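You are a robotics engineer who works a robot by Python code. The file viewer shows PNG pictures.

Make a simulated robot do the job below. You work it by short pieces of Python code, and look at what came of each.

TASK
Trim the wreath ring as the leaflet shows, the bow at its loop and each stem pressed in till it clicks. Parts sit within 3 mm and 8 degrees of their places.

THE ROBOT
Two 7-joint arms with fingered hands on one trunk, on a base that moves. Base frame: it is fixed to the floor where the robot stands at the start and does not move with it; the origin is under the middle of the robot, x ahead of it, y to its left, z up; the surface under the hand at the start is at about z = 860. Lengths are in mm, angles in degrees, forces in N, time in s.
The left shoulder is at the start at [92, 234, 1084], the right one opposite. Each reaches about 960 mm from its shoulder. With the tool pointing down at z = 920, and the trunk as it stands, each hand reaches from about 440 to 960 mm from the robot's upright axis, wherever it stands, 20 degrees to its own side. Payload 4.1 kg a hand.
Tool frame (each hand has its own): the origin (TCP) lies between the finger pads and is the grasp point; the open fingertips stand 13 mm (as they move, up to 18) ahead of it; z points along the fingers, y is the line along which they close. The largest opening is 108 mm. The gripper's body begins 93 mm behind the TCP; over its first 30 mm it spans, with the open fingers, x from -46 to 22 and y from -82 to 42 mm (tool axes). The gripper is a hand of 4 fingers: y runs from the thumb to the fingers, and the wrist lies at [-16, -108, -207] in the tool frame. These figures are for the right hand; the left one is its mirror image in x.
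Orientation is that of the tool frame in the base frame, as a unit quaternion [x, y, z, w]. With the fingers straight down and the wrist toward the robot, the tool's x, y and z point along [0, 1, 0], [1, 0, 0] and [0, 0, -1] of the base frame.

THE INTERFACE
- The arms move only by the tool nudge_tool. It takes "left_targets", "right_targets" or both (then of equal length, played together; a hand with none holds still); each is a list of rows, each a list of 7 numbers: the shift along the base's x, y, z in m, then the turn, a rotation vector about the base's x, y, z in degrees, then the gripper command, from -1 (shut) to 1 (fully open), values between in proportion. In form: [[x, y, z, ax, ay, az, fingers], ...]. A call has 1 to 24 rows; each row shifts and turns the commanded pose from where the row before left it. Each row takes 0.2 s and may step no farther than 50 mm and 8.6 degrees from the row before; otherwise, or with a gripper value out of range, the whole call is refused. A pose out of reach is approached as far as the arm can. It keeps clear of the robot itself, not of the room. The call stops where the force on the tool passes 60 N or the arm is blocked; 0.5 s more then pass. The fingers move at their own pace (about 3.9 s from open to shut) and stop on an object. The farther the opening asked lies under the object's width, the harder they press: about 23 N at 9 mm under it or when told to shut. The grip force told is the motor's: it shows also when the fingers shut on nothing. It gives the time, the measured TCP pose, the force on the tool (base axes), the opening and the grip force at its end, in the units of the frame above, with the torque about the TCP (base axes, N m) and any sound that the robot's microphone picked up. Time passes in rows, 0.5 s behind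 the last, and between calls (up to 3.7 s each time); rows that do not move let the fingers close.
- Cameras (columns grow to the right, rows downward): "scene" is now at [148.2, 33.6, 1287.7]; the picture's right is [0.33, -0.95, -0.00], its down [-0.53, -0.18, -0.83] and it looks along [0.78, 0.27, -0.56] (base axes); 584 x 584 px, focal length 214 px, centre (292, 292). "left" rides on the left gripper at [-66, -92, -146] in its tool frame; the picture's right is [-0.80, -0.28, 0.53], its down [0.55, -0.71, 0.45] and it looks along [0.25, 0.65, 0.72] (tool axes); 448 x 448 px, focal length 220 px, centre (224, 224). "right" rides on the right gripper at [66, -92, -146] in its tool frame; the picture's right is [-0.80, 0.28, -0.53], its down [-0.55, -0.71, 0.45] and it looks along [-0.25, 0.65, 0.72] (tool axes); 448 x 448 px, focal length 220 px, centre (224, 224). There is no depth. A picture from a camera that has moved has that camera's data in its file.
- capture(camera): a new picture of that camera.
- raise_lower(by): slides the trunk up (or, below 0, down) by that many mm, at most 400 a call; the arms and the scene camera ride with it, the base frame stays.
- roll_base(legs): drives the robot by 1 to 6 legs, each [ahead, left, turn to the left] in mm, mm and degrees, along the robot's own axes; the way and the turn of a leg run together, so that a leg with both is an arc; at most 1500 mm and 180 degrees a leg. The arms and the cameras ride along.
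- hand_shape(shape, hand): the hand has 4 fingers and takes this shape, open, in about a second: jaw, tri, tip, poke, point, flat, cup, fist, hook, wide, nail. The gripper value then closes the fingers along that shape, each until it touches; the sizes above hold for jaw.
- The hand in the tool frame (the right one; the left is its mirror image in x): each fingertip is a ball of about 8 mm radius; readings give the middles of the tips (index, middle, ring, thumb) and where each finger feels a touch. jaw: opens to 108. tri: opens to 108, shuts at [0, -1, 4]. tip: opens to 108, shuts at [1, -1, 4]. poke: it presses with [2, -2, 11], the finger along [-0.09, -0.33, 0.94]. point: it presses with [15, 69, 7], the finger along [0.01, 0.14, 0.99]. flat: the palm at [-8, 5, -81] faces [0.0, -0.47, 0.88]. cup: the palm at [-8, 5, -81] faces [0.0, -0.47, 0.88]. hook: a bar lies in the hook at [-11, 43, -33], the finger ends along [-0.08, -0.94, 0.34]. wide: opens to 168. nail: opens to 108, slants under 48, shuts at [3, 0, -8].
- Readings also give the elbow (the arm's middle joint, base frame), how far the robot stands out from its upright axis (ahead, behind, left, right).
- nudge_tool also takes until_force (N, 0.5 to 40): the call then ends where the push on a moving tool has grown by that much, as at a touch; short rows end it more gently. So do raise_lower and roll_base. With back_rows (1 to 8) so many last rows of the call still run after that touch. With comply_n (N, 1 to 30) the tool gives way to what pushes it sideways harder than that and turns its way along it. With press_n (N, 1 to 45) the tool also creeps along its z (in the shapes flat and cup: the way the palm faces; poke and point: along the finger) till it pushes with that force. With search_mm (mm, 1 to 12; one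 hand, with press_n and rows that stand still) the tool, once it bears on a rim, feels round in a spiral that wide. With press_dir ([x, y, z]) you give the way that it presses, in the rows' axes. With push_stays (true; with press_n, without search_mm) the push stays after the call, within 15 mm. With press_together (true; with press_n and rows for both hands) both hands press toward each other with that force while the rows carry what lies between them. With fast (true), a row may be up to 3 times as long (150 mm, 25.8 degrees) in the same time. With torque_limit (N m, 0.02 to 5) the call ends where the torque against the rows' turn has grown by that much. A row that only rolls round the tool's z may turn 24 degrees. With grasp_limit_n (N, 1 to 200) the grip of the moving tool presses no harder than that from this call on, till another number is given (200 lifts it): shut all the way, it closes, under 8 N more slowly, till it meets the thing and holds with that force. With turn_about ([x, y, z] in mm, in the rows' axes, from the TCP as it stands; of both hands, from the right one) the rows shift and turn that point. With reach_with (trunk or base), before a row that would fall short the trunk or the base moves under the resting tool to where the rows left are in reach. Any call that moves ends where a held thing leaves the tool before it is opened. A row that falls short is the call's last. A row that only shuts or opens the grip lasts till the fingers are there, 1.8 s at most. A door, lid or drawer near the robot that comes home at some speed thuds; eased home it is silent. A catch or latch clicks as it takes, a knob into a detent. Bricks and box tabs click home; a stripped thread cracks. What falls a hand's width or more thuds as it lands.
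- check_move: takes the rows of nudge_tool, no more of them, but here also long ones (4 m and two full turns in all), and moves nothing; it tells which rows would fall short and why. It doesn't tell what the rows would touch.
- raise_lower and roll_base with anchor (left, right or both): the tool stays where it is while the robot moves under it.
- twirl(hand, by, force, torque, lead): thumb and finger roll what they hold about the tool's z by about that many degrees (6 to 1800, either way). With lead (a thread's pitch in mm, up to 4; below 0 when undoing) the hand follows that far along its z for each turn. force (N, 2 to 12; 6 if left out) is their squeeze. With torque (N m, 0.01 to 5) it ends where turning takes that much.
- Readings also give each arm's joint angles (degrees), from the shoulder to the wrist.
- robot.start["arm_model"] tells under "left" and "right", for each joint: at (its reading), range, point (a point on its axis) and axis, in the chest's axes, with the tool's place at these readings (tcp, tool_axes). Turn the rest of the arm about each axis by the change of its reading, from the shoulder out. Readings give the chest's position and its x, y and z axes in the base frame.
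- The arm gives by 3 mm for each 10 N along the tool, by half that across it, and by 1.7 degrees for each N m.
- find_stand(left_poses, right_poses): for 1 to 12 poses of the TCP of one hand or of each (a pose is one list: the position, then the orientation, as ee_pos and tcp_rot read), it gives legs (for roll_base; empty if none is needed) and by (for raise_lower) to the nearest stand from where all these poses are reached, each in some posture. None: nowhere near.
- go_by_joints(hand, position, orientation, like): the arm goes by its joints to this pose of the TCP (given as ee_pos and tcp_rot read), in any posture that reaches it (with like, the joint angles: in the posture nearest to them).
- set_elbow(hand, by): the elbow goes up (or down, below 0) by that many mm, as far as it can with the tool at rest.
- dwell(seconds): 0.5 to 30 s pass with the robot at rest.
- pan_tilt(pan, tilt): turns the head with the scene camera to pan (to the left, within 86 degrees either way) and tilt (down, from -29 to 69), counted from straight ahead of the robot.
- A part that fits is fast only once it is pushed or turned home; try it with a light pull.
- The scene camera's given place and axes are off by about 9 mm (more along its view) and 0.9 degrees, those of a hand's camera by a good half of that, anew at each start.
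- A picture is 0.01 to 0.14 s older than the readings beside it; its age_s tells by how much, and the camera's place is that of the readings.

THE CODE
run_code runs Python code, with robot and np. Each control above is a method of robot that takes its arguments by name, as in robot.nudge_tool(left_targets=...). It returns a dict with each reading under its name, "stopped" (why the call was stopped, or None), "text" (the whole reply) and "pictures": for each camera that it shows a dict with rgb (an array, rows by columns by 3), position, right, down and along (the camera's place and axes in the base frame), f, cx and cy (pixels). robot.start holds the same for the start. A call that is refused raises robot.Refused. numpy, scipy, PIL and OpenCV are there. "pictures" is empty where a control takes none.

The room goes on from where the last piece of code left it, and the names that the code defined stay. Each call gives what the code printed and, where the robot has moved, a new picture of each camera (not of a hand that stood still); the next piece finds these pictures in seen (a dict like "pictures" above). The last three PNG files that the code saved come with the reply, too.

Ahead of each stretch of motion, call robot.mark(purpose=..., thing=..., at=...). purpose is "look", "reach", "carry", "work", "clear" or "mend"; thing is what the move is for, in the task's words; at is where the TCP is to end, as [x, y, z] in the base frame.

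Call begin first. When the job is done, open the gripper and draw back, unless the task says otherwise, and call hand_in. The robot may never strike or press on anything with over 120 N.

Request:
begin()

```text
The code runs in /workdir/runs/start0.
time: 0.0
left_ee_pos: [398.2, 281.3, 1177.5]
left_tcp_rot: [0.707, 0.708, 0.0, 0.001]
left_force: [-0.2, -0.1, 0.3]
left_moment: [0.02, 0.01, 0.04]
left_grip_width: 107.5
left_grip_force: 0.0
left_shape: jaw
left_fingertips: [[-9.4, 61.3, 4.1], [10.1, 61.6, 2.9], [28.0, 61.2, 0.4], [6.7, -61.5, 1.8]]
left_joint angles: [83.4, 87.1, -21.2, 118.6, -79.8, 109.8, -125.1]
left_elbow: [236.1, 570.1, 1202.1]
right_ee_pos: [556.4, -76.5, 1203.8]
right_tcp_rot: [0.707, 0.707, -0.001, -0.001]
right_force: [-0.7, -0.6, -0.1]
right_moment: [-0.01, -0.02, -0.01]
right_grip_width: 108.0
right_grip_force: 0.0
right_shape: jaw
right_fingertips: [[8.6, 61.2, 3.7], [-9.9, 62.0, 3.9], [-28.4, 62.3, 0.5], [-6.6, -60.6, 2.6]]
right_joint angles: [109.9, 53.6, -54.4, 91.8, -96.0, 103.6, -118.9]
right_elbow: [385.8, -390.6, 1274.0]
trunk travel left (down, up): [-573.0, 367.0]
robot x, y, heading: [-0.8, 0.5, -0.0]
stands out: [639.0, 289.0, 649.0, 467.0]
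chest position: [3.9, 1.0, 1065.4]
chest axes: [[1.0, 0.0, -0.0035], [0.0, 1.0, -0.001], [0.0035, 0.001, 1.0]]
head pan, tilt: [19.1, 34.1]
at 0 s; pictures: scene, right, left
```

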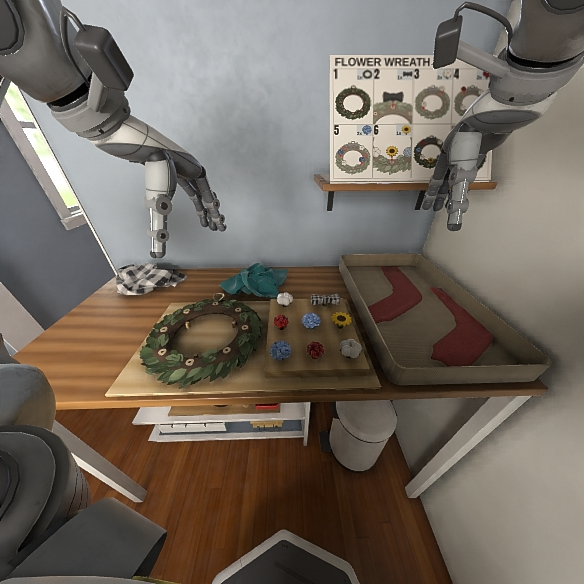

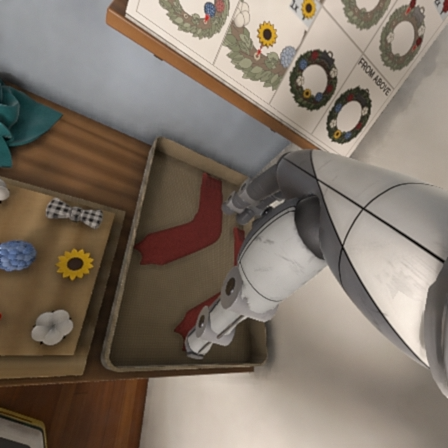

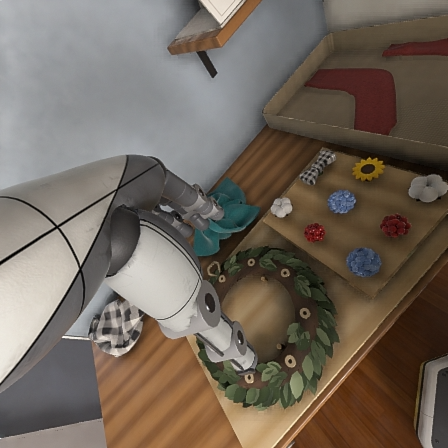

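```python
from PIL import Image
import cv2, os
print(robot.start.keys())
P=robot.start['pictures']
for k,v in P.items():
    print(k,{a:(b if a!='rgb' else b.shape) for a,b in v.items()})
def crop(p,box,scale,name):
    im=Image.fromarray(p['rgb'] if isinstance(p,dict) else p).crop(box)
    im=im.resize((int(im.width*scale),int(im.height*scale)),Image.LANCZOS); im.save(name)
crop(P['scene'],(320,45,505,195),6,'a.png')
crop(P['scene'],(120,270,390,400),5,'b.png')
crop(P['right'],(120,0,448,170),4,'c.png')
print(robot.start['arm_model'])
print([m for m in dir(robot) if not m.startswith('_')])
```

```text
dict_keys(['stopped', 'text', 'time', 'left_ee_pos', 'left_tcp_rot', 'left_force', 'left_moment', 'left_grip_width', 'left_grip_force', 'left_shape', 'left_fingertips', 'left_joint angles', 'left_elbow', 'right_ee_pos', 'right_tcp_rot', 'right_force', 'right_moment', 'right_grip_width', 'right_grip_force', 'right_shape', 'right_fingertips', 'right_joint angles', 'right_elbow', 'trunk travel left (down, up)', 'robot x, y, heading', 'stands out', 'chest position', 'chest axes', 'head pan, tilt', 'pictures', 'arm_model'])
scene {'position': array([ 148.2,   33.6, 1287.7]), 'right': array([ 3.265e-01, -9.452e-01, -2.000e-04]), 'down': array([-0.5322, -0.1837, -0.8264]), 'along': array([ 0.7811,  0.27  , -0.563 ]), 'f': 214.5, 'cx': 292.0, 'cy': 292.0, 'age_s': 0.085, 'rgb': (584, 584, 3)}
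right {'position': array([ 465.4,  -11.4, 1349.2]), 'right': array([ 0.2832, -0.7983,  0.5315]), 'down': array([-0.7065, -0.5484, -0.4473]), 'along': array([ 0.6486, -0.2488, -0.7193]), 'f': 219.7, 'cx': 224.0, 'cy': 224.0, 'age_s': 0.101, 'rgb': (448, 448, 3)}
left {'position': array([ 307.8,  216.7, 1323.6]), 'right': array([-0.2848, -0.7977, -0.5316]), 'down': array([-0.7046,  0.5502, -0.4482]), 'along': array([ 0.65  ,  0.2469, -0.7187]), 'f': 219.7, 'cx': 224.0, 'cy': 224.0, 'age_s': 0.087, 'rgb': (448, 448, 3)}
{'left': {'at': [83.37, 87.08, -21.2, 118.59, -79.76, 109.79, -125.11], 'range': [[-66.0, 170.0], [-23.0, 147.0], [-147.0, 147.0], [2.0, 144.0], [-164.0, 164.0], [-115.0, 115.0], [-172.0, 172.0]], 'point': [[66.3, 164.6, 0.7], [87.8, 232.5, 19.2], [127.0, 336.9, 47.0], [232.2, 568.4, 137.3], [272.1, 506.4, 219.4], [280.2, 296.1, 321.0], [313.6, 296.1, 277.3]], 'axis': [[0.001, -0.9551, -0.2964], [0.1121, -0.2945, 0.9491], [-0.3407, -0.9086, -0.2416], [0.8298, -0.1698, -0.5316], [-0.225, 0.7699, -0.5971], [0.6501, 0.5751, 0.4966], [-0.6068, -0.0005, 0.7949]], 'slides': [False, False, False, False, False, False, False], 'tcp': [389.8, 280.0, 114.7], 'tool_axes': [[-0.0004, 1.0, 0.0004], [1.0, 0.0004, 0.0062], [0.0062, 0.0004, -1.0]]}, 'right': {'at': [109.86, 53.6, -54.44, 91.81, -95.98, 103.59, -118.94], 'range': [[-66.0, 170.0], [-23.0, 147.0], [-147.0, 147.0], [2.0, 144.0], [-164.0, 164.0], [-115.0, 115.0], [-172.0, 172.0]], 'point': [[66.3, -166.7, 0.4], [86.6, -231.7, 28.2], [173.4, -287.6, 78.6], [383.9, -391.7, 211.6], [432.4, -316.4, 275.9], [438.8, -94.1, 347.6], [472.2, -94.0, 303.9]], 'axis': [[-0.001, -0.9556, 0.2946], [0.3428, -0.2771, -0.8976], [0.7554, -0.4868, 0.4388], [-0.6037, -0.2564, 0.7549], [0.231, 0.85, 0.4734], [-0.696, 0.4844, -0.53],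 [0.6065, 0.0015, -0.7951]], 'slides': [False, False, False, False, False, False, False], 'tcp': [548.3, -77.5, 141.4], 'tool_axes': [[-0.0005, 1.0, 0.0015], [1.0, 0.0005, 0.0059], [0.0059, 0.0015, -1.0]]}}
['Refused', 'start']
at 0 s; pictures: a.png, b.png, c.png
```

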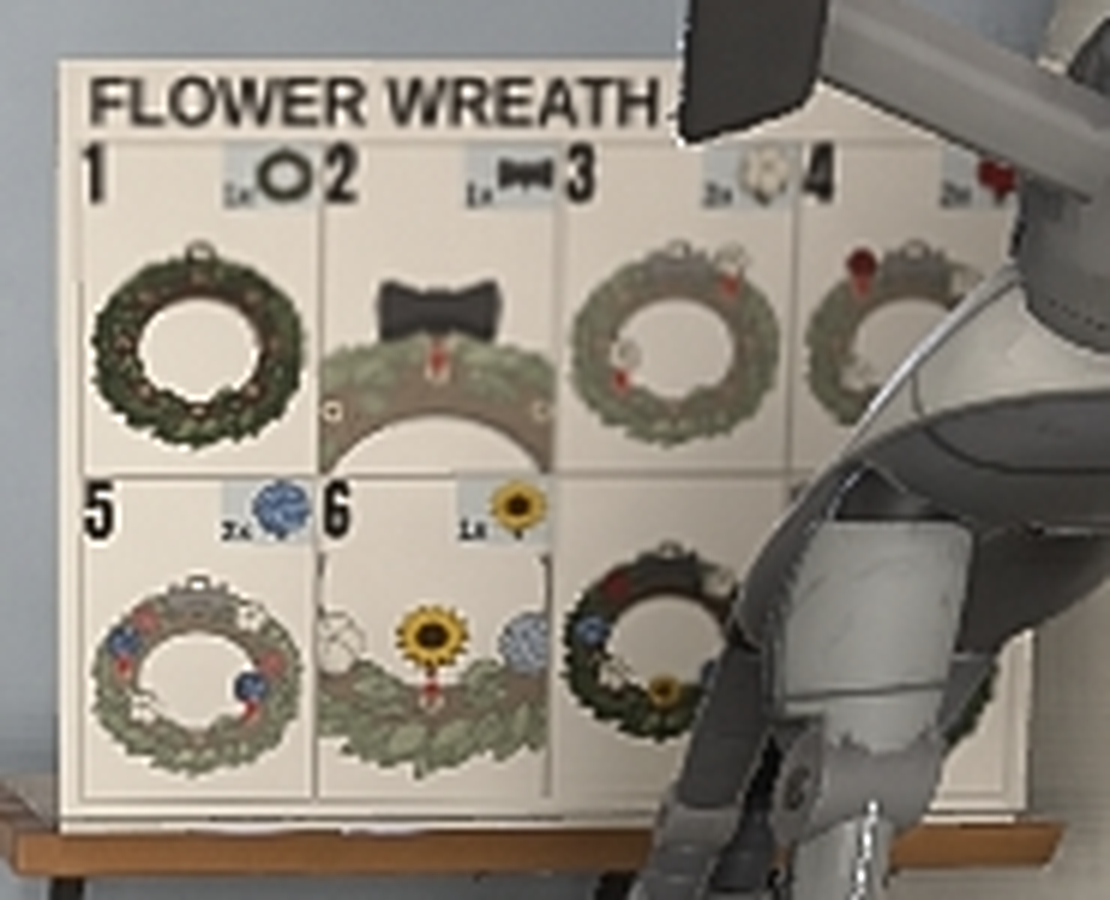

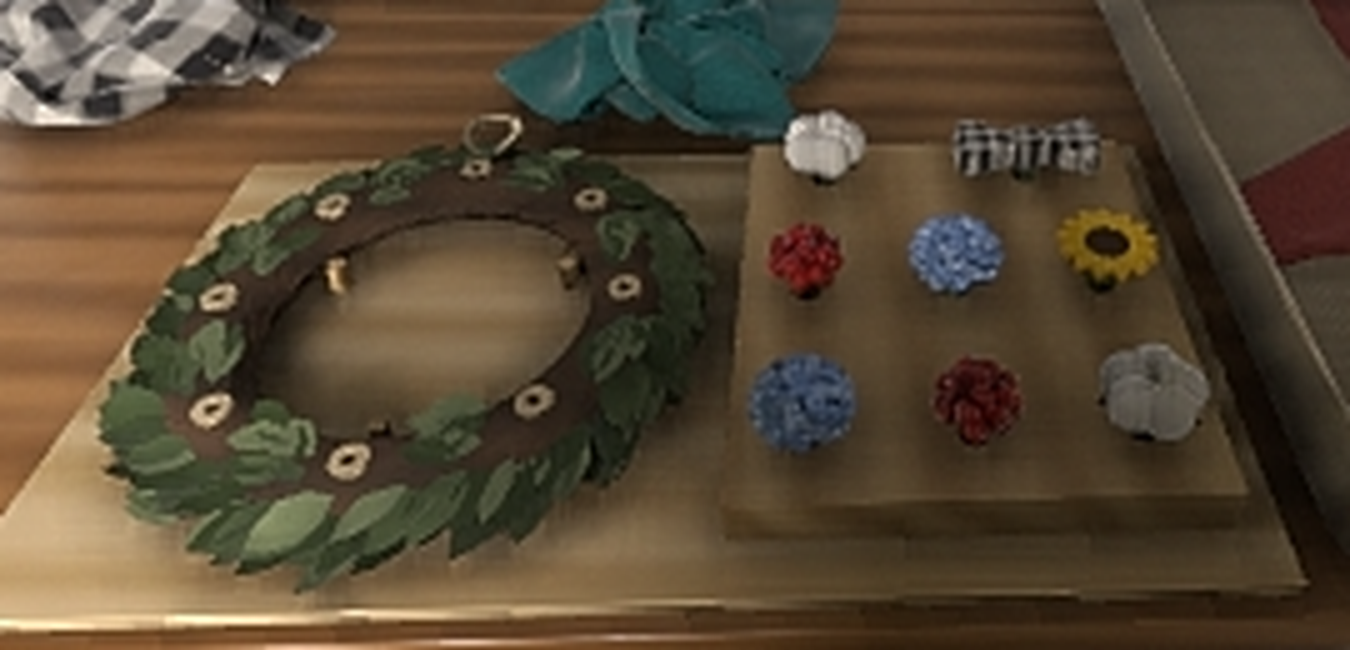

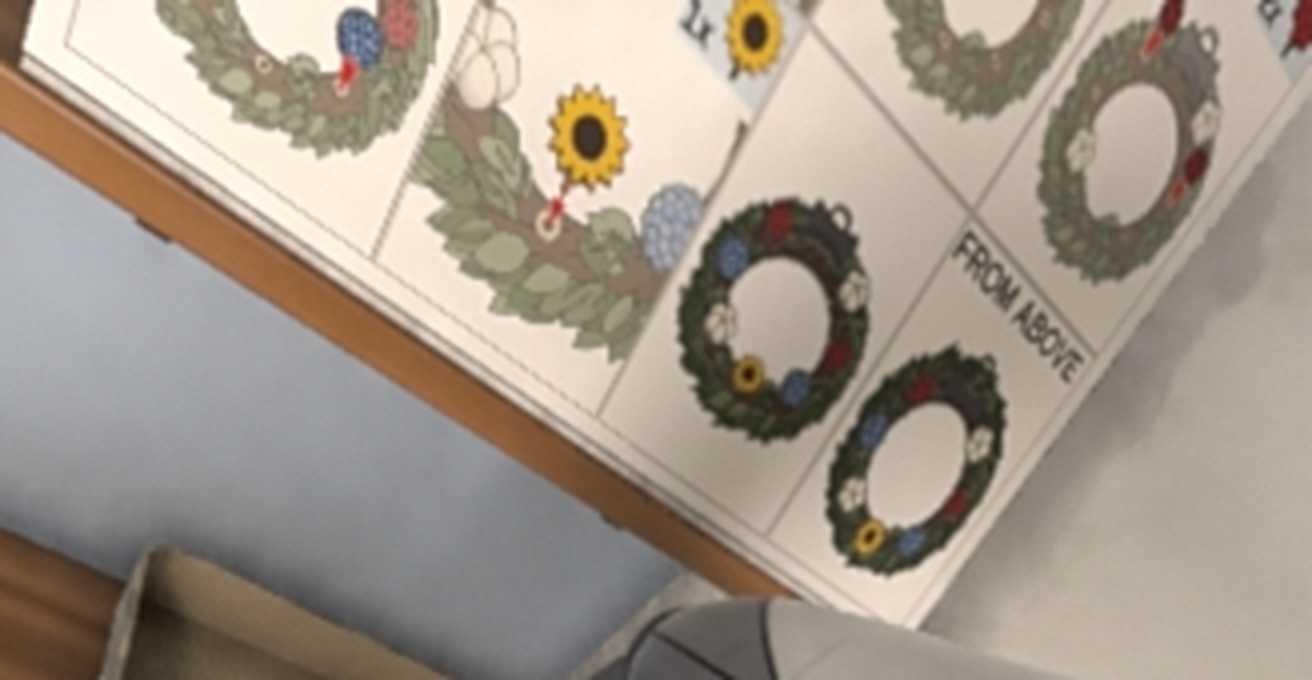

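```python
def cap(cam,n=1):
    ims=[]
    for i in range(n):
        r=robot.capture(camera=cam); p=r['pictures'][cam]; ims.append(p['rgb'].astype(float))
    p=dict(p); p['rgb']=np.clip(np.mean(ims,0),0,255).round().astype(np.uint8); p['sd']=np.std(ims,0).mean()
    return p,r
S0,r=cap('scene',3); print(r['text'], S0['sd'])
L0,r=cap('left',3); print(L0['sd'],r['text'])
R0,r=cap('right',3); print(R0['sd'])
crop(L0,(185,235,350,420),6,'a.png')
crop(L0,(255,135,448,305),6,'b.png')
crop(R0,(0,165,140,385),5,'c.png')
```

```text
taken 0.5362756760309113
5.618189588572022 taken
4.519464533806561
at 0 s; pictures: a.png, b.png, c.png
```

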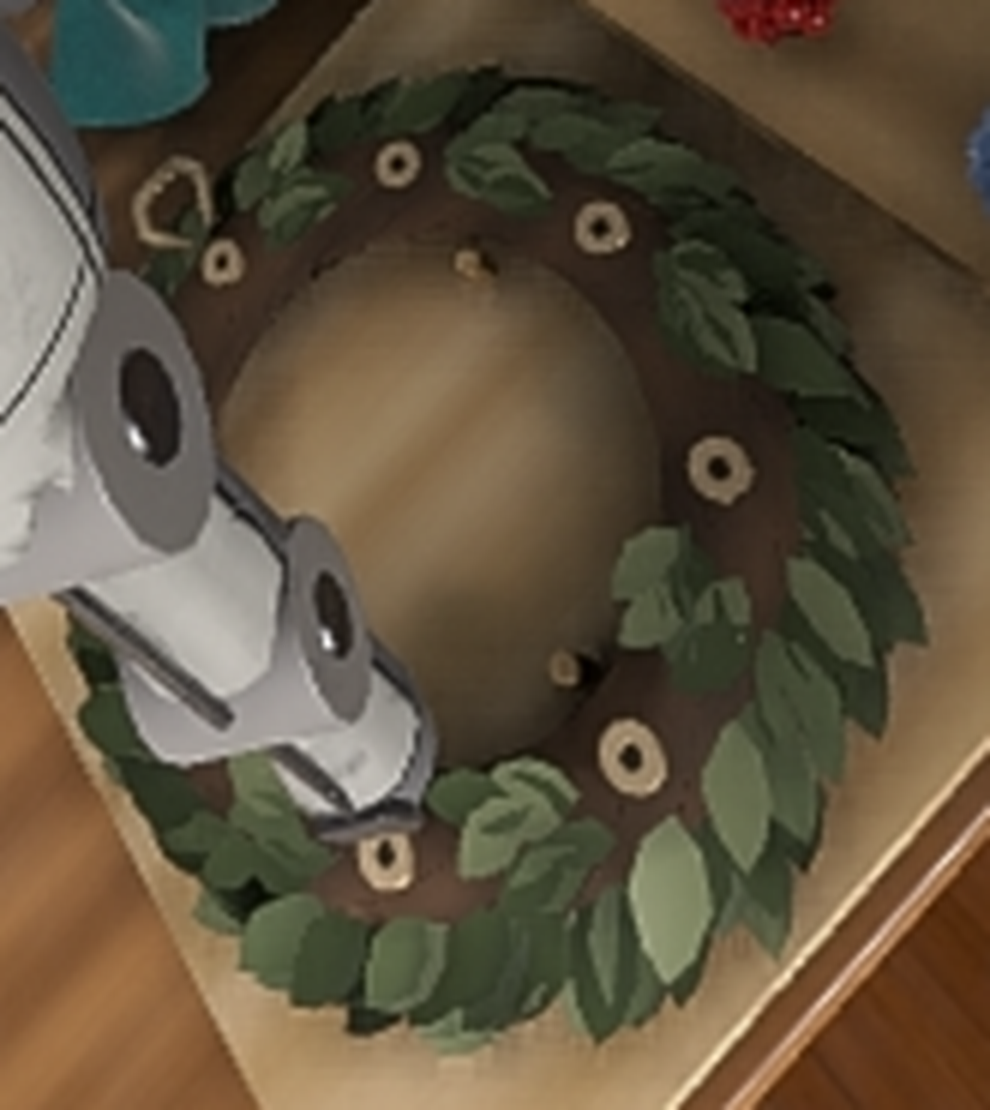

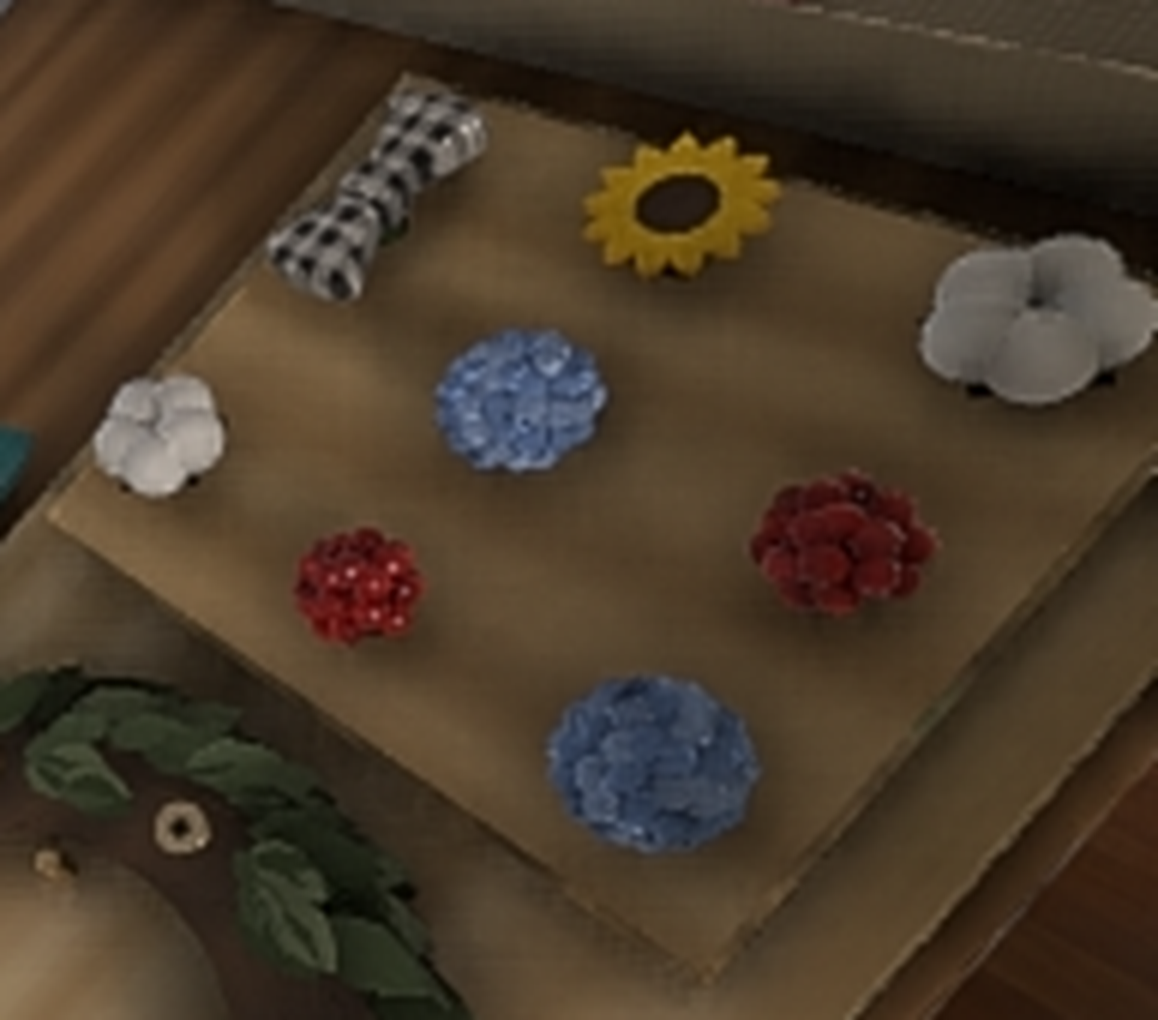

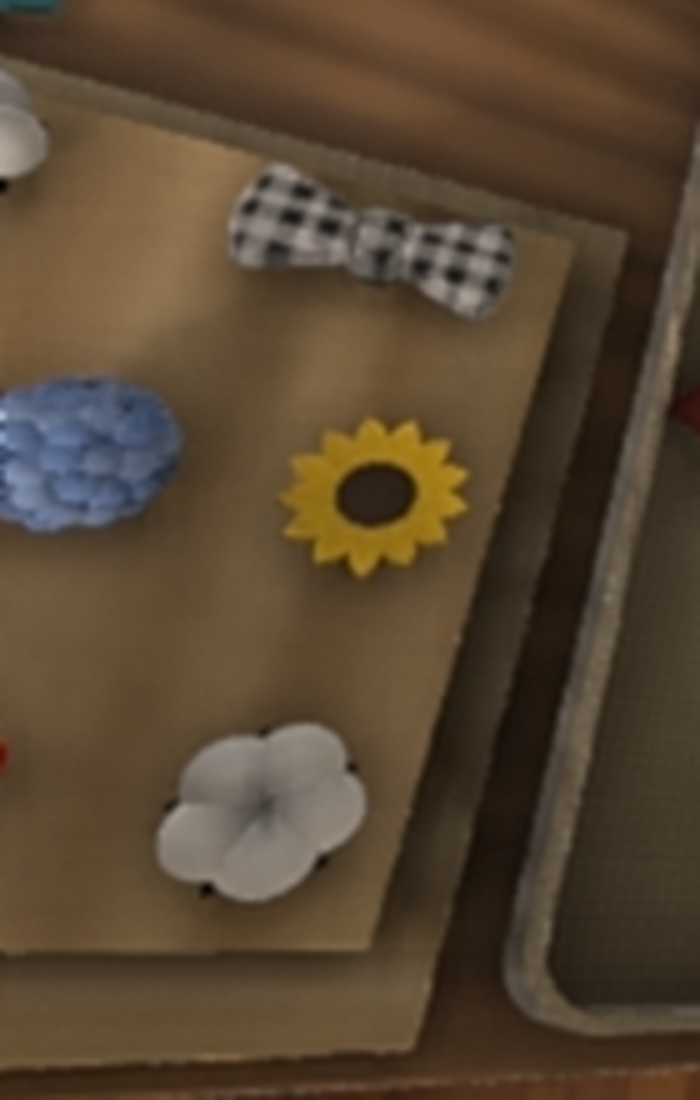

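```python
def ray(p,uv):
    d=p['along']+p['right']*(uv[0]-p['cx'])/p['f']+p['down']*(uv[1]-p['cy'])/p['f']
    return np.array(p['position'],float),d/np.linalg.norm(d)
def proj(p,X):
    d=np.array(X,float)-p['position']
    return np.stack([p['cx']+p['f']*(d@p['right'])/(d@p['along']),p['cy']+p['f']*(d@p['down'])/(d@p['along'])],-1)
def tri(obs):
    A=np.zeros((3,3));b=np.zeros(3);rs=[ray(p,uv) for p,uv in obs]
    for o,d in rs:
        M=np.eye(3)-np.outer(d,d);A+=M;b+=M@o
    X=np.linalg.solve(A,b)
    return X,[round(float(np.linalg.norm(np.cross(X-o,d))),1) for o,d in rs]
def onz(p,uv,z):
    o,d=ray(p,uv);return o+d*(z-o[2])/d[2]
np.set_printoptions(precision=2,suppress=True,linewidth=150)
s=lambda u,v:(120+u/5,270+v/5)
la=lambda u,v:(185+u/6,235+v/6)
lb=lambda u,v:(255+u/6,135+v/6)
rc=lambda u,v:(u/5,165+v/5)
obs0={'s0':[(S0,s(476,168)),(L0,la(223,262))],
's1':[(S0,s(591,199)),(L0,la(397,164))],
's2':[(S0,s(624,287)),(L0,la(602,228))],
's3':[(S0,s(534,401)),(L0,la(720,469))],
's4':[(S0,s(349,460)),(L0,la(632,758))],
's5':[(S0,s(211,409)),(L0,la(386,857))],
'wA':[(S0,s(824,145)),(L0,lb(160,433))],
'rA':[(S0,s(806,257)),(L0,lb(359,586))],
'bA':[(S0,s(803,402)),(L0,lb(653,763))],
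'bB':[(S0,s(955,252)),(L0,lb(520,400))],
'rB':[(S0,s(977,399)),(L0,lb(843,543))],
'bow':[(S0,s(1026,147)),(L0,lb(376,195)),(R0,rc(376,243))],
'sun':[(S0,s(1107,241)),(L0,lb(678,202)),(R0,rc(376,493))],
'wB':[(S0,s(1154,392)),(L0,lb(1042,318)),(R0,rc(262,811))],
'blk_nl':[(S0,s(724,503)),(L0,lb(708,982))],
'blk_fl':[(S0,s(752,146)),(L0,lb(48,515))],
'blk_fr':[(S0,s(1113,143)),(L0,lb(406,73)),(R0,rc(574,238))],
'blk_nr':[(S0,s(1247,493)),(R0,rc(370,948))],
'brd_nr':[(S0,s(1308,583)),(R0,rc(415,1047))],
}
for k,o in obs0.items(): print(k,*tri(o))
```

```text
s0 [553.73 416.81 899.17] [0.9, 0.9]
s1 [550.27 336.37 899.4 ] [0.7, 0.7]
s2 [487.95 279.69 904.22] [1.1, 1.1]
s3 [408.7  282.65 903.61] [2.3, 2.3]
s4 [355.04 341.56 902.53] [3.2, 3.2]
s5 [358.34 422.85 900.47] [3.7, 3.7]
wA [611.16 214.89 925.53] [0.7, 0.7]
rA [518.67 190.77 924.89] [0.6, 0.6]
bA [429.83 157.98 927.39] [1.5, 1.5]
bB [541.52 119.69 930.14] [0.1, 0.1]
rB [454.76  87.37 929.46] [0.4, 0.4]
bow [654.97 108.22 923.47] [4.0, 6.5, 10.0]
sun [576.82  51.08 931.27] [2.8, 7.2, 9.7]
wB [487.8   18.17 927.43] [2.5, 8.1, 10.4]
blk_nl [384.16 177.71 907.49] [4.0, 4.0]
blk_fl [626.09 267.96 901.71] [0.6, 0.6]
blk_fr [712.91  62.77 900.87] [6.7, 6.1, 9.6]
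blk_nr [476.7  -25.56 890.76] [4.1, 4.1]
brd_nr [458.64 -55.34 866.72] [4.5, 4.5]
at 0 s; pictures: none, as the robot has not moved
```

```python
from scipy.spatial.transform import Rotation as Rot
print('shelf corner',tri([(S0,(323,186)),(L0,(168,48))]))
for uv in [(300,267),(190,270),(100,404),(500,391)]: print('table edge',onz(S0,uv,860))
for k,uv in {'s6':s(218,298),'s7':s(332,207),'loop':s(493,133)}.items(): print(k,onz(S0,uv,900))
R_DOWN=Rot.from_matrix(np.array([[0,1,0],[1,0,0],[0,0,-1]]).T)
def ori(yaw): return Rot.from_euler('z',yaw,degrees=True)*R_DOWN
st=dict(robot.start)
def chk(poses,cur=None):
    p=np.array(st['left_ee_pos']);q=Rot.from_quat(st['left_tcp_rot']);rows=[]
    for X,yaw in poses:
        o=ori(yaw); rows.append([*((np.array(X)-p)/1000),*np.degrees((o*q.inv()).as_rotvec()),0.3]);p=np.array(X);q=o
    return robot.check_move(left_targets=[[float(a) for a in r] for r in rows])
r=chk([([655,108,1000],21),([655,108,925],21),([655,108,990],21),([554,417,990],21),([554,417,920],21)]);print(r['text'])
for yaw in (21,0,-20):
    ps=[]
    for X in [(611,215),(550,336),(488,18),(358,423),(519,191),(488,280),(455,87),(500,478),(430,158),(409,283),(541,120),(420,478),(577,51),(355,341)]:
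        ps+= [([*X,925],yaw)]
    print(yaw,chk(ps)['text'])
```

```text
shelf corner (array([1096.22,  225.15, 1169.78]), [16.5, 16.5])
table edge [932.05 268.36 860.  ]
table edge [756.84 694.01 860.  ]
table edge [238.94 472.4  860.  ]
table edge [ 534.   -297.54  860.  ]
s6 [417.92 473.81 900.  ]
s7 [496.13 470.59 900.  ]
loop [587.52 427.21 900.  ]
every row is in reach
left fingertips at the last pose, as now bent (base frame): [[613.0, 430.0, 916.0], [607.0, 448.0, 916.0], [600.0, 465.0, 920.0], [493.0, 402.0, 918.0]]
Traceback (most recent call last):
  File "code4", line 19, in <module>
    print(yaw,chk(ps)['text'])
              ~~~^^^^
  File "code4", line 13, in chk
    return robot.check_move(left_targets=[[float(a) for a in r] for r in rows])
           ~~~~~~~~~~~~~~~~^^^^^^^^^^^^^^^^^^^^^^^^^^^^^^^^^^^^^^^^^^^^^^^^^^^^
Refused: row 14 goes too far
at 0 s; pictures: scene
```

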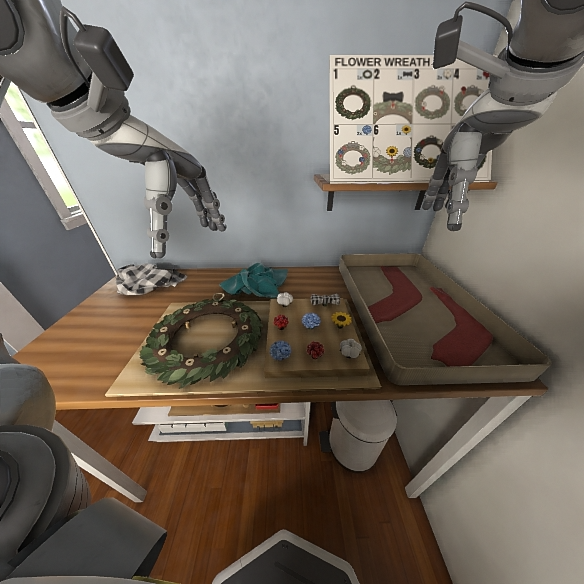

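```python
pts=[(611,215),(550,336),(488,18),(358,423),(519,191),(488,280),(455,87),(496,472),(430,158),(409,283),(541,120),(418,474),(577,51),(355,341)]
for yaw in (21,0,-20):
    for part in (pts[:8],pts[8:]):
        ps=[]
        for X in part: ps+=[([*X,990],yaw),([*X,922],yaw)]
        print(yaw,chk(ps)['text'].split('left fingertips')[0])
print('shelf',tri([(S0,(323,184)),(R0,(108,10))]))
crop(S0,(265,285,370,380),10,'a.png')
crop(L0,(100,150,280,400),4,'b.png')
```

```text
21 every row is in reach

21 left hand would fall short: row 12 (row 12: joint 2, 4 at its end (1 is at the shoulder); short by 55.0 mm and 0.0 degrees; the last pose is in reach with the trunk moved by -50.0 mm; with reach_with the robot looks for a place from which the rows are in reach)

0 every row is in reach

0 left hand would fall short: row 12 (row 12: joint 2, 4 at its end (1 is at the shoulder); short by 12.0 mm and 0.0 degrees; another posture of the arm reaches the last pose; with reach_with the robot looks for a place from which the rows are in reach)

-20 left hand would fall short: row 7, 8, 15, 16 (row 7: joint 7 at its end (1 is at the shoulder); short by 15.0 mm and 0.0 degrees; another posture of the arm reaches the last pose; with reach_with the robot looks for a place from which the rows are in reach)

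-20 left hand would fall short: row 7, 8, 9 (row 7: joint 7 at its end (1 is at the shoulder); short by 81.0 mm and 0.0 degrees; another posture of the arm reaches the last pose; with reach_with the robot looks for a place from which the rows are in reach)

shelf (array([ 758.34,  161.15, 1207.97]), [2.7, 2.7])
at 0 s; pictures: scene, a.png, b.png
```

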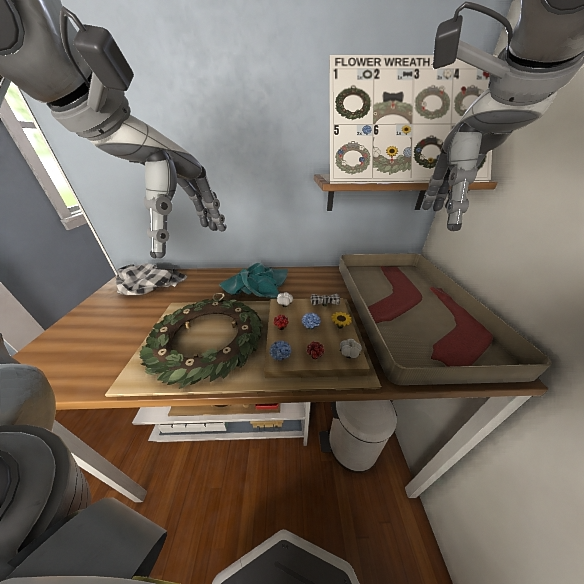

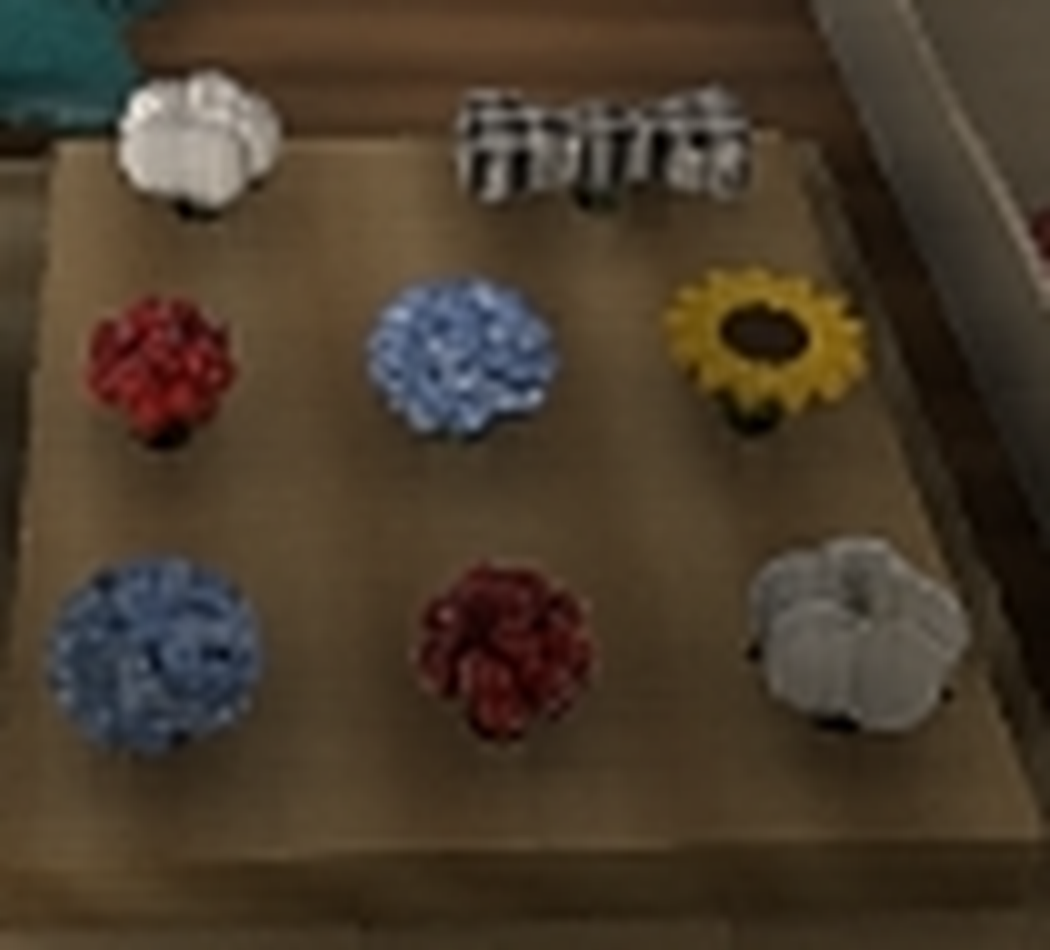

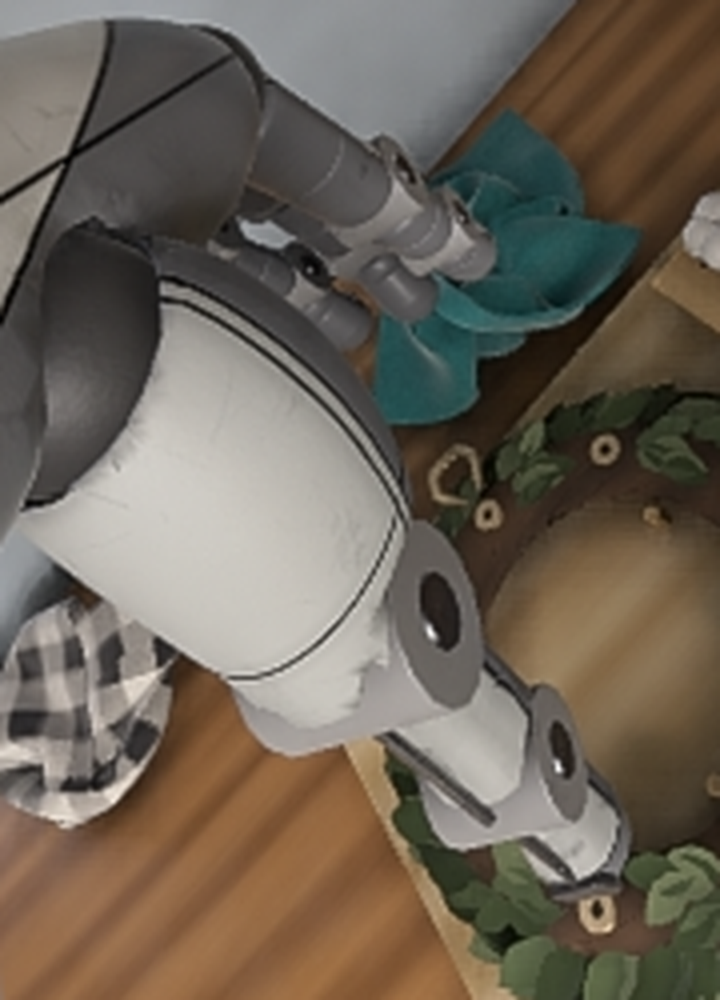

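```python
a=onz(S0,(402,452),0);b=onz(S0,(449,580),0);print(a,b)
u=(a-b)/np.linalg.norm(a-b);n=np.array([-u[1],u[0],0]);print(np.degrees(np.arctan2(u[1],u[0])))
e=np.array(st['right_elbow'])
for sh in ([0,0,0],[-90,-25,0]): print('elbow to wall',(e+sh-a)@n)
q=ori(21).as_quat().tolist()
r=robot.find_stand(left_poses=[[*X,918]+q for X in [(655,108),(554,417),(488,18),(358,423),(430,158),(409,283),(418,474),(355,341)]]);print(r['text'])
```

```text
[ 750.34 -350.4     0.  ] [ 383.39 -481.01    0.  ]
19.59198716131415
elbow to wall 84.36406600413505
elbow to wall 90.99024082951354
legs: []
by: -100.0
at 0 s; pictures: scene
```

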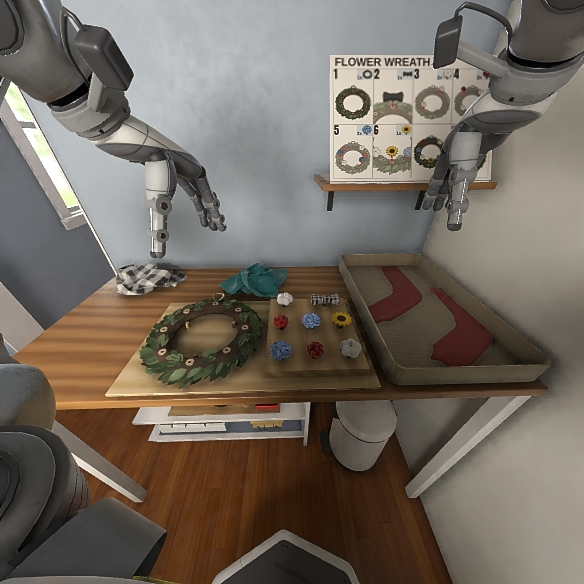

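```python
VIEWS=[]  # left camera pictures with the pose they were taken from
SV=[]
def upd(r):
    for k,v in r.items():
        if k!='pictures': st[k]=v
    return r
def show(r):
    print('\n'.join(l for l in r['text'].split('\n') if not l.startswith(('right_','chest','stands','trunk','head','robot x','left_elbow','left_shape'))))
def snap(name,n=4):
    p,_=cap('left',n); p['tcp']=np.array(st['left_ee_pos']);p['R']=Rot.from_quat(st['left_tcp_rot']).as_matrix();p['name']=name;p['tips']=np.array(st['left_fingertips'])
    VIEWS.append(p); V[name]=p; return p
V={}
L0.update(tcp=np.array(st['left_ee_pos']),R=Rot.from_quat(st['left_tcp_rot']).as_matrix(),name='L0',tips=np.array(st['left_fingertips']));V['L0']=L0
robot.mark(purpose='reach',thing='bow',at=[655,108,925])
r=upd(robot.roll_base(legs=[[-90,-10,0]]));print(r['text'])
L1=snap('L1');S1,_=cap('scene',2);R1,_=cap('right',4)
```

```text
time: 1.8
left_ee_pos: [309.4, 271.5, 1176.5]
left_tcp_rot: [0.707, 0.707, -0.002, -0.001]
left_force: [0.1, 0.6, -0.4]
left_moment: [-0.02, 0.0, 0.05]
left_grip_width: 107.5
left_grip_force: 0.1
left_shape: jaw
left_fingertips: [[-9.4, 61.3, 4.1], [10.1, 61.6, 2.9], [28.0, 61.2, 0.4], [6.7, -61.5, 1.8]]
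left_joint angles: [83.3, 87.0, -21.2, 118.5, -79.8, 109.8, -125.1]
left_elbow: [145.7, 559.5, 1199.9]
right_ee_pos: [467.1, -87.3, 1204.0]
right_tcp_rot: [0.707, 0.707, -0.002, -0.001]
right_force: [-0.3, 0.3, 0.2]
right_moment: [0.01, 0.0, 0.02]
right_grip_width: 108.0
right_grip_force: 0.1
right_shape: jaw
right_fingertips: [[8.6, 61.2, 3.7], [-9.9, 62.0, 3.9], [-28.4, 62.3, 0.5], [-6.6, -60.6, 2.6]]
right_joint angles: [109.8, 53.6, -54.5, 91.7, -96.0, 103.6, -119.1]
right_elbow: [297.4, -400.8, 1276.6]
trunk travel left (down, up): [-573.0, 367.0]
robot x, y, heading: [-86.9, -6.8, -0.2]
stands out: [640.0, 289.0, 649.0, 468.0]
chest position: [-86.5, -9.2, 1065.9]
chest axes: [[1.0, 0.0, -0.0042], [-0.0001, 1.0, -0.001], [0.0042, 0.001, 1.0]]
head pan, tilt: [19.1, 34.1]
at 2 s; pictures: scene, right, left
```

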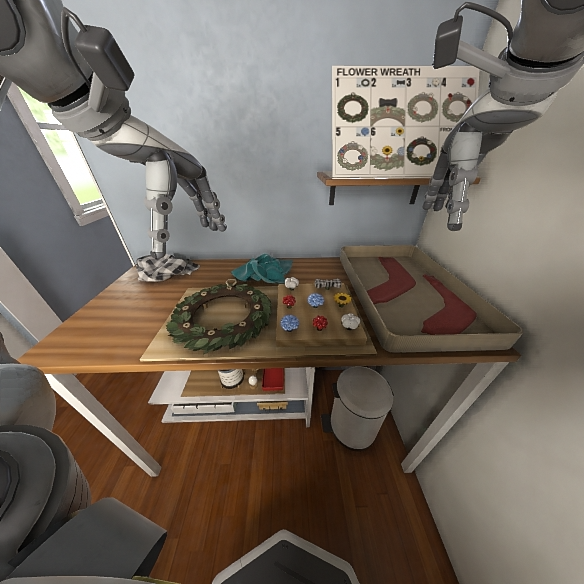

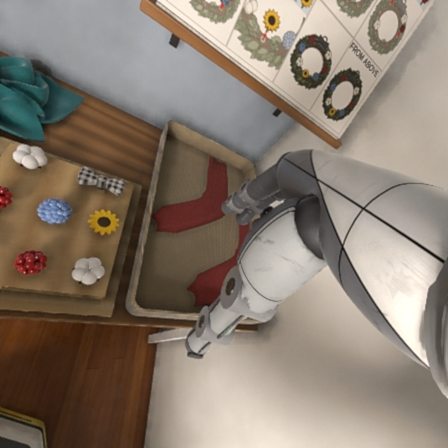

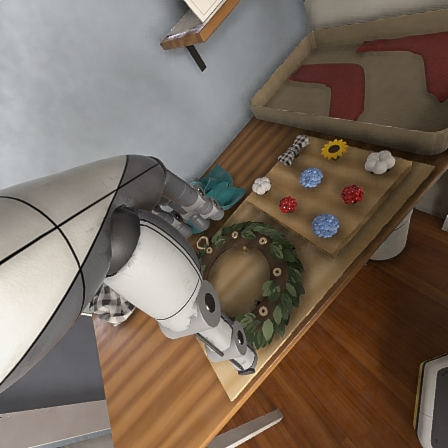

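```python
def gv(w): return float(np.clip(w/54-1,-1,1))
G={'g':1.0}
def path_rows(way,o_end=None,g=None,step=35,nmin=2,ease=True):
    p0=np.array(st['left_ee_pos'],float);q0=Rot.from_quat(st['left_tcp_rot'])
    W=np.array([p0]+[np.array(w,float) for w in way])
    d=np.r_[0,np.cumsum(np.linalg.norm(np.diff(W,axis=0),axis=1))]
    rv=np.zeros(3) if o_end is None else np.degrees((o_end*q0.inv()).as_rotvec())
    n=int(min(24,max(nmin,np.ceil(1.3*d[-1]/step),np.ceil(1.3*np.linalg.norm(rv)/7))))
    t=np.linspace(0,1,n+1)
    if ease: t=0.5*t+0.5*(3*t*t-2*t**3)
    Pp=np.stack([np.interp(t*d[-1],d,W[:,i]) for i in range(3)],1)
    if g is not None: G['g']=g
    return [[float(a) for a in (*((Pp[i+1]-Pp[i])/1000),*(rv*(t[i+1]-t[i])),G['g'])] for i in range(n)]
def go(way,o_end=None,g=None,step=35,nmin=2,ease=True,**kw):
    return upd(robot.nudge_tool(left_targets=path_rows(way,o_end,g,step,nmin,ease),**kw))
r=upd(robot.hand_shape(shape='tri',hand='left'));print(r['left_fingertips'])
r=go([[440,215,1080]],ori(9),gv(80),step=45);show(r)
L2=snap('L2')
crop(L2,(0,0,448,448),2.5,'a.png')
```

```text
[[-10.1, 60.5, 4.3], [10.1, 61.6, 2.9], [27.1, -8.5, -56.7], [6.7, -61.5, 1.8]]
time: 5.1
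left_ee_pos: [440.5, 213.1, 1080.7]
left_tcp_rot: [0.651, 0.759, -0.001, 0.001]
left_force: [-0.4, -0.5, 0.4]
left_moment: [0.03, 0.03, 0.01]
left_grip_width: 80.6
left_grip_force: 0.0
left_fingertips: [[-9.1, 47.3, 4.4], [9.6, 48.1, 3.9], [26.4, -7.7, -59.1], [4.9, -47.7, 2.9]]
left_joint angles: [85.0, 72.8, -42.6, 115.1, -100.8, 101.8, -113.9]
left joints allow a turn about the tool's z of: [50.0, -310.0]
at 5 s; pictures: scene, left, a.png
```

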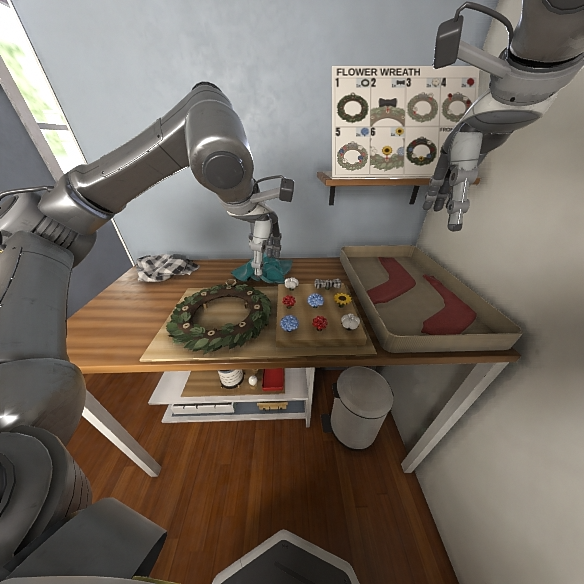

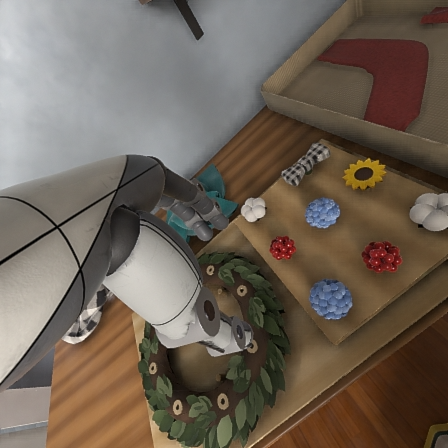

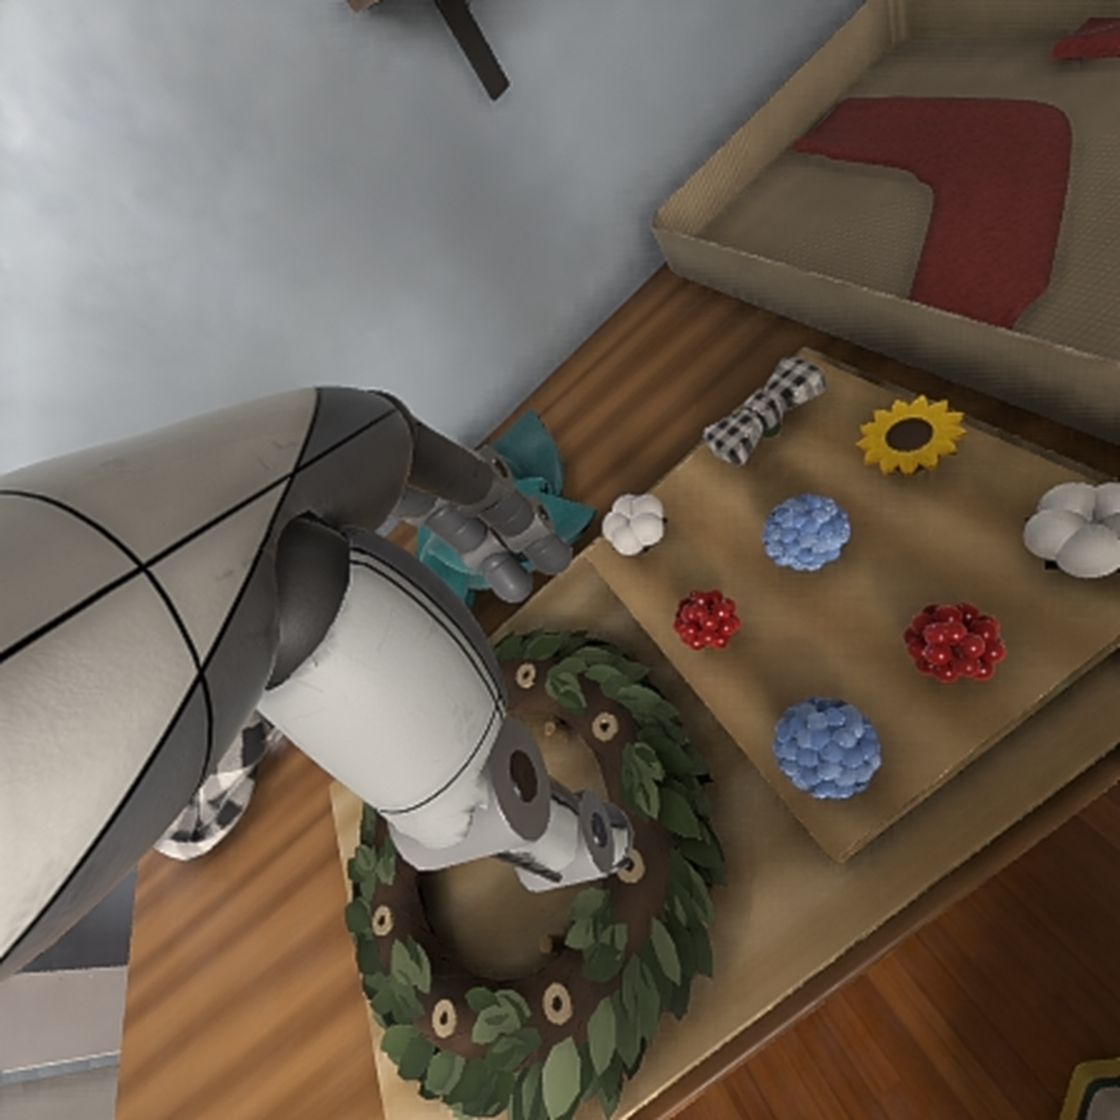

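```python
r=go([[612,112,985]],ori(21),gv(60),step=45);show(r)
L3=snap('L3');S3,_=cap('scene',2)
def camR(p): 
    M=np.stack([p['right'],p['down'],p['along']],1);return Rot.from_matrix(M).as_matrix()
for k,p in V.items():
    print(k,p['R'].T@(p['position']-p['tcp']),np.degrees(Rot.from_matrix(p['R'].T@camR(p)).as_rotvec()))
for p in (S0,S1,S3): print(p['position'],np.degrees(Rot.from_matrix(camR(p)).as_rotvec()))
crop(L3,(0,0,448,448),2.5,'a.png')
crop(S3,(150,200,400,370),5,'b.png')
```

```text
time: 7.2
left_ee_pos: [610.8, 111.6, 985.4]
left_tcp_rot: [0.564, 0.826, 0.0, -0.002]
left_force: [-0.1, -0.1, 0.5]
left_moment: [0.01, -0.02, 0.03]
left_grip_width: 59.6
left_grip_force: 0.1
left_fingertips: [[-8.9, 37.4, 4.6], [10.1, 37.5, 4.7], [26.7, -8.0, -60.1], [4.0, -38.7, 3.4]]
left_joint angles: [87.4, 46.1, -57.2, 86.0, -121.9, 97.7, -107.6]
left joints allow a turn about the tool's z of: [50.0, -100.0]
L0 [ -64.68  -90.28 -146.14] [ -34.16  -48.03 -141.17]
L1 [ -64.61  -91.12 -146.72] [ -34.21  -48.4  -141.31]
L2 [ -64.88  -91.21 -145.5 ] [ -34.28  -48.16 -141.32]
L3 [ -66.12  -91.43 -146.61] [ -34.16  -48.27 -141.43]
[ 148.2   33.6 1287.7] [-105.3    75.03  -39.66]
[  58.8   23.2 1287.6] [-105.32   75.06  -39.62]
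[  59.3   22.2 1288.3] [-105.29   75.07  -39.57]
at 7 s; pictures: scene, left, a.png, b.png
```

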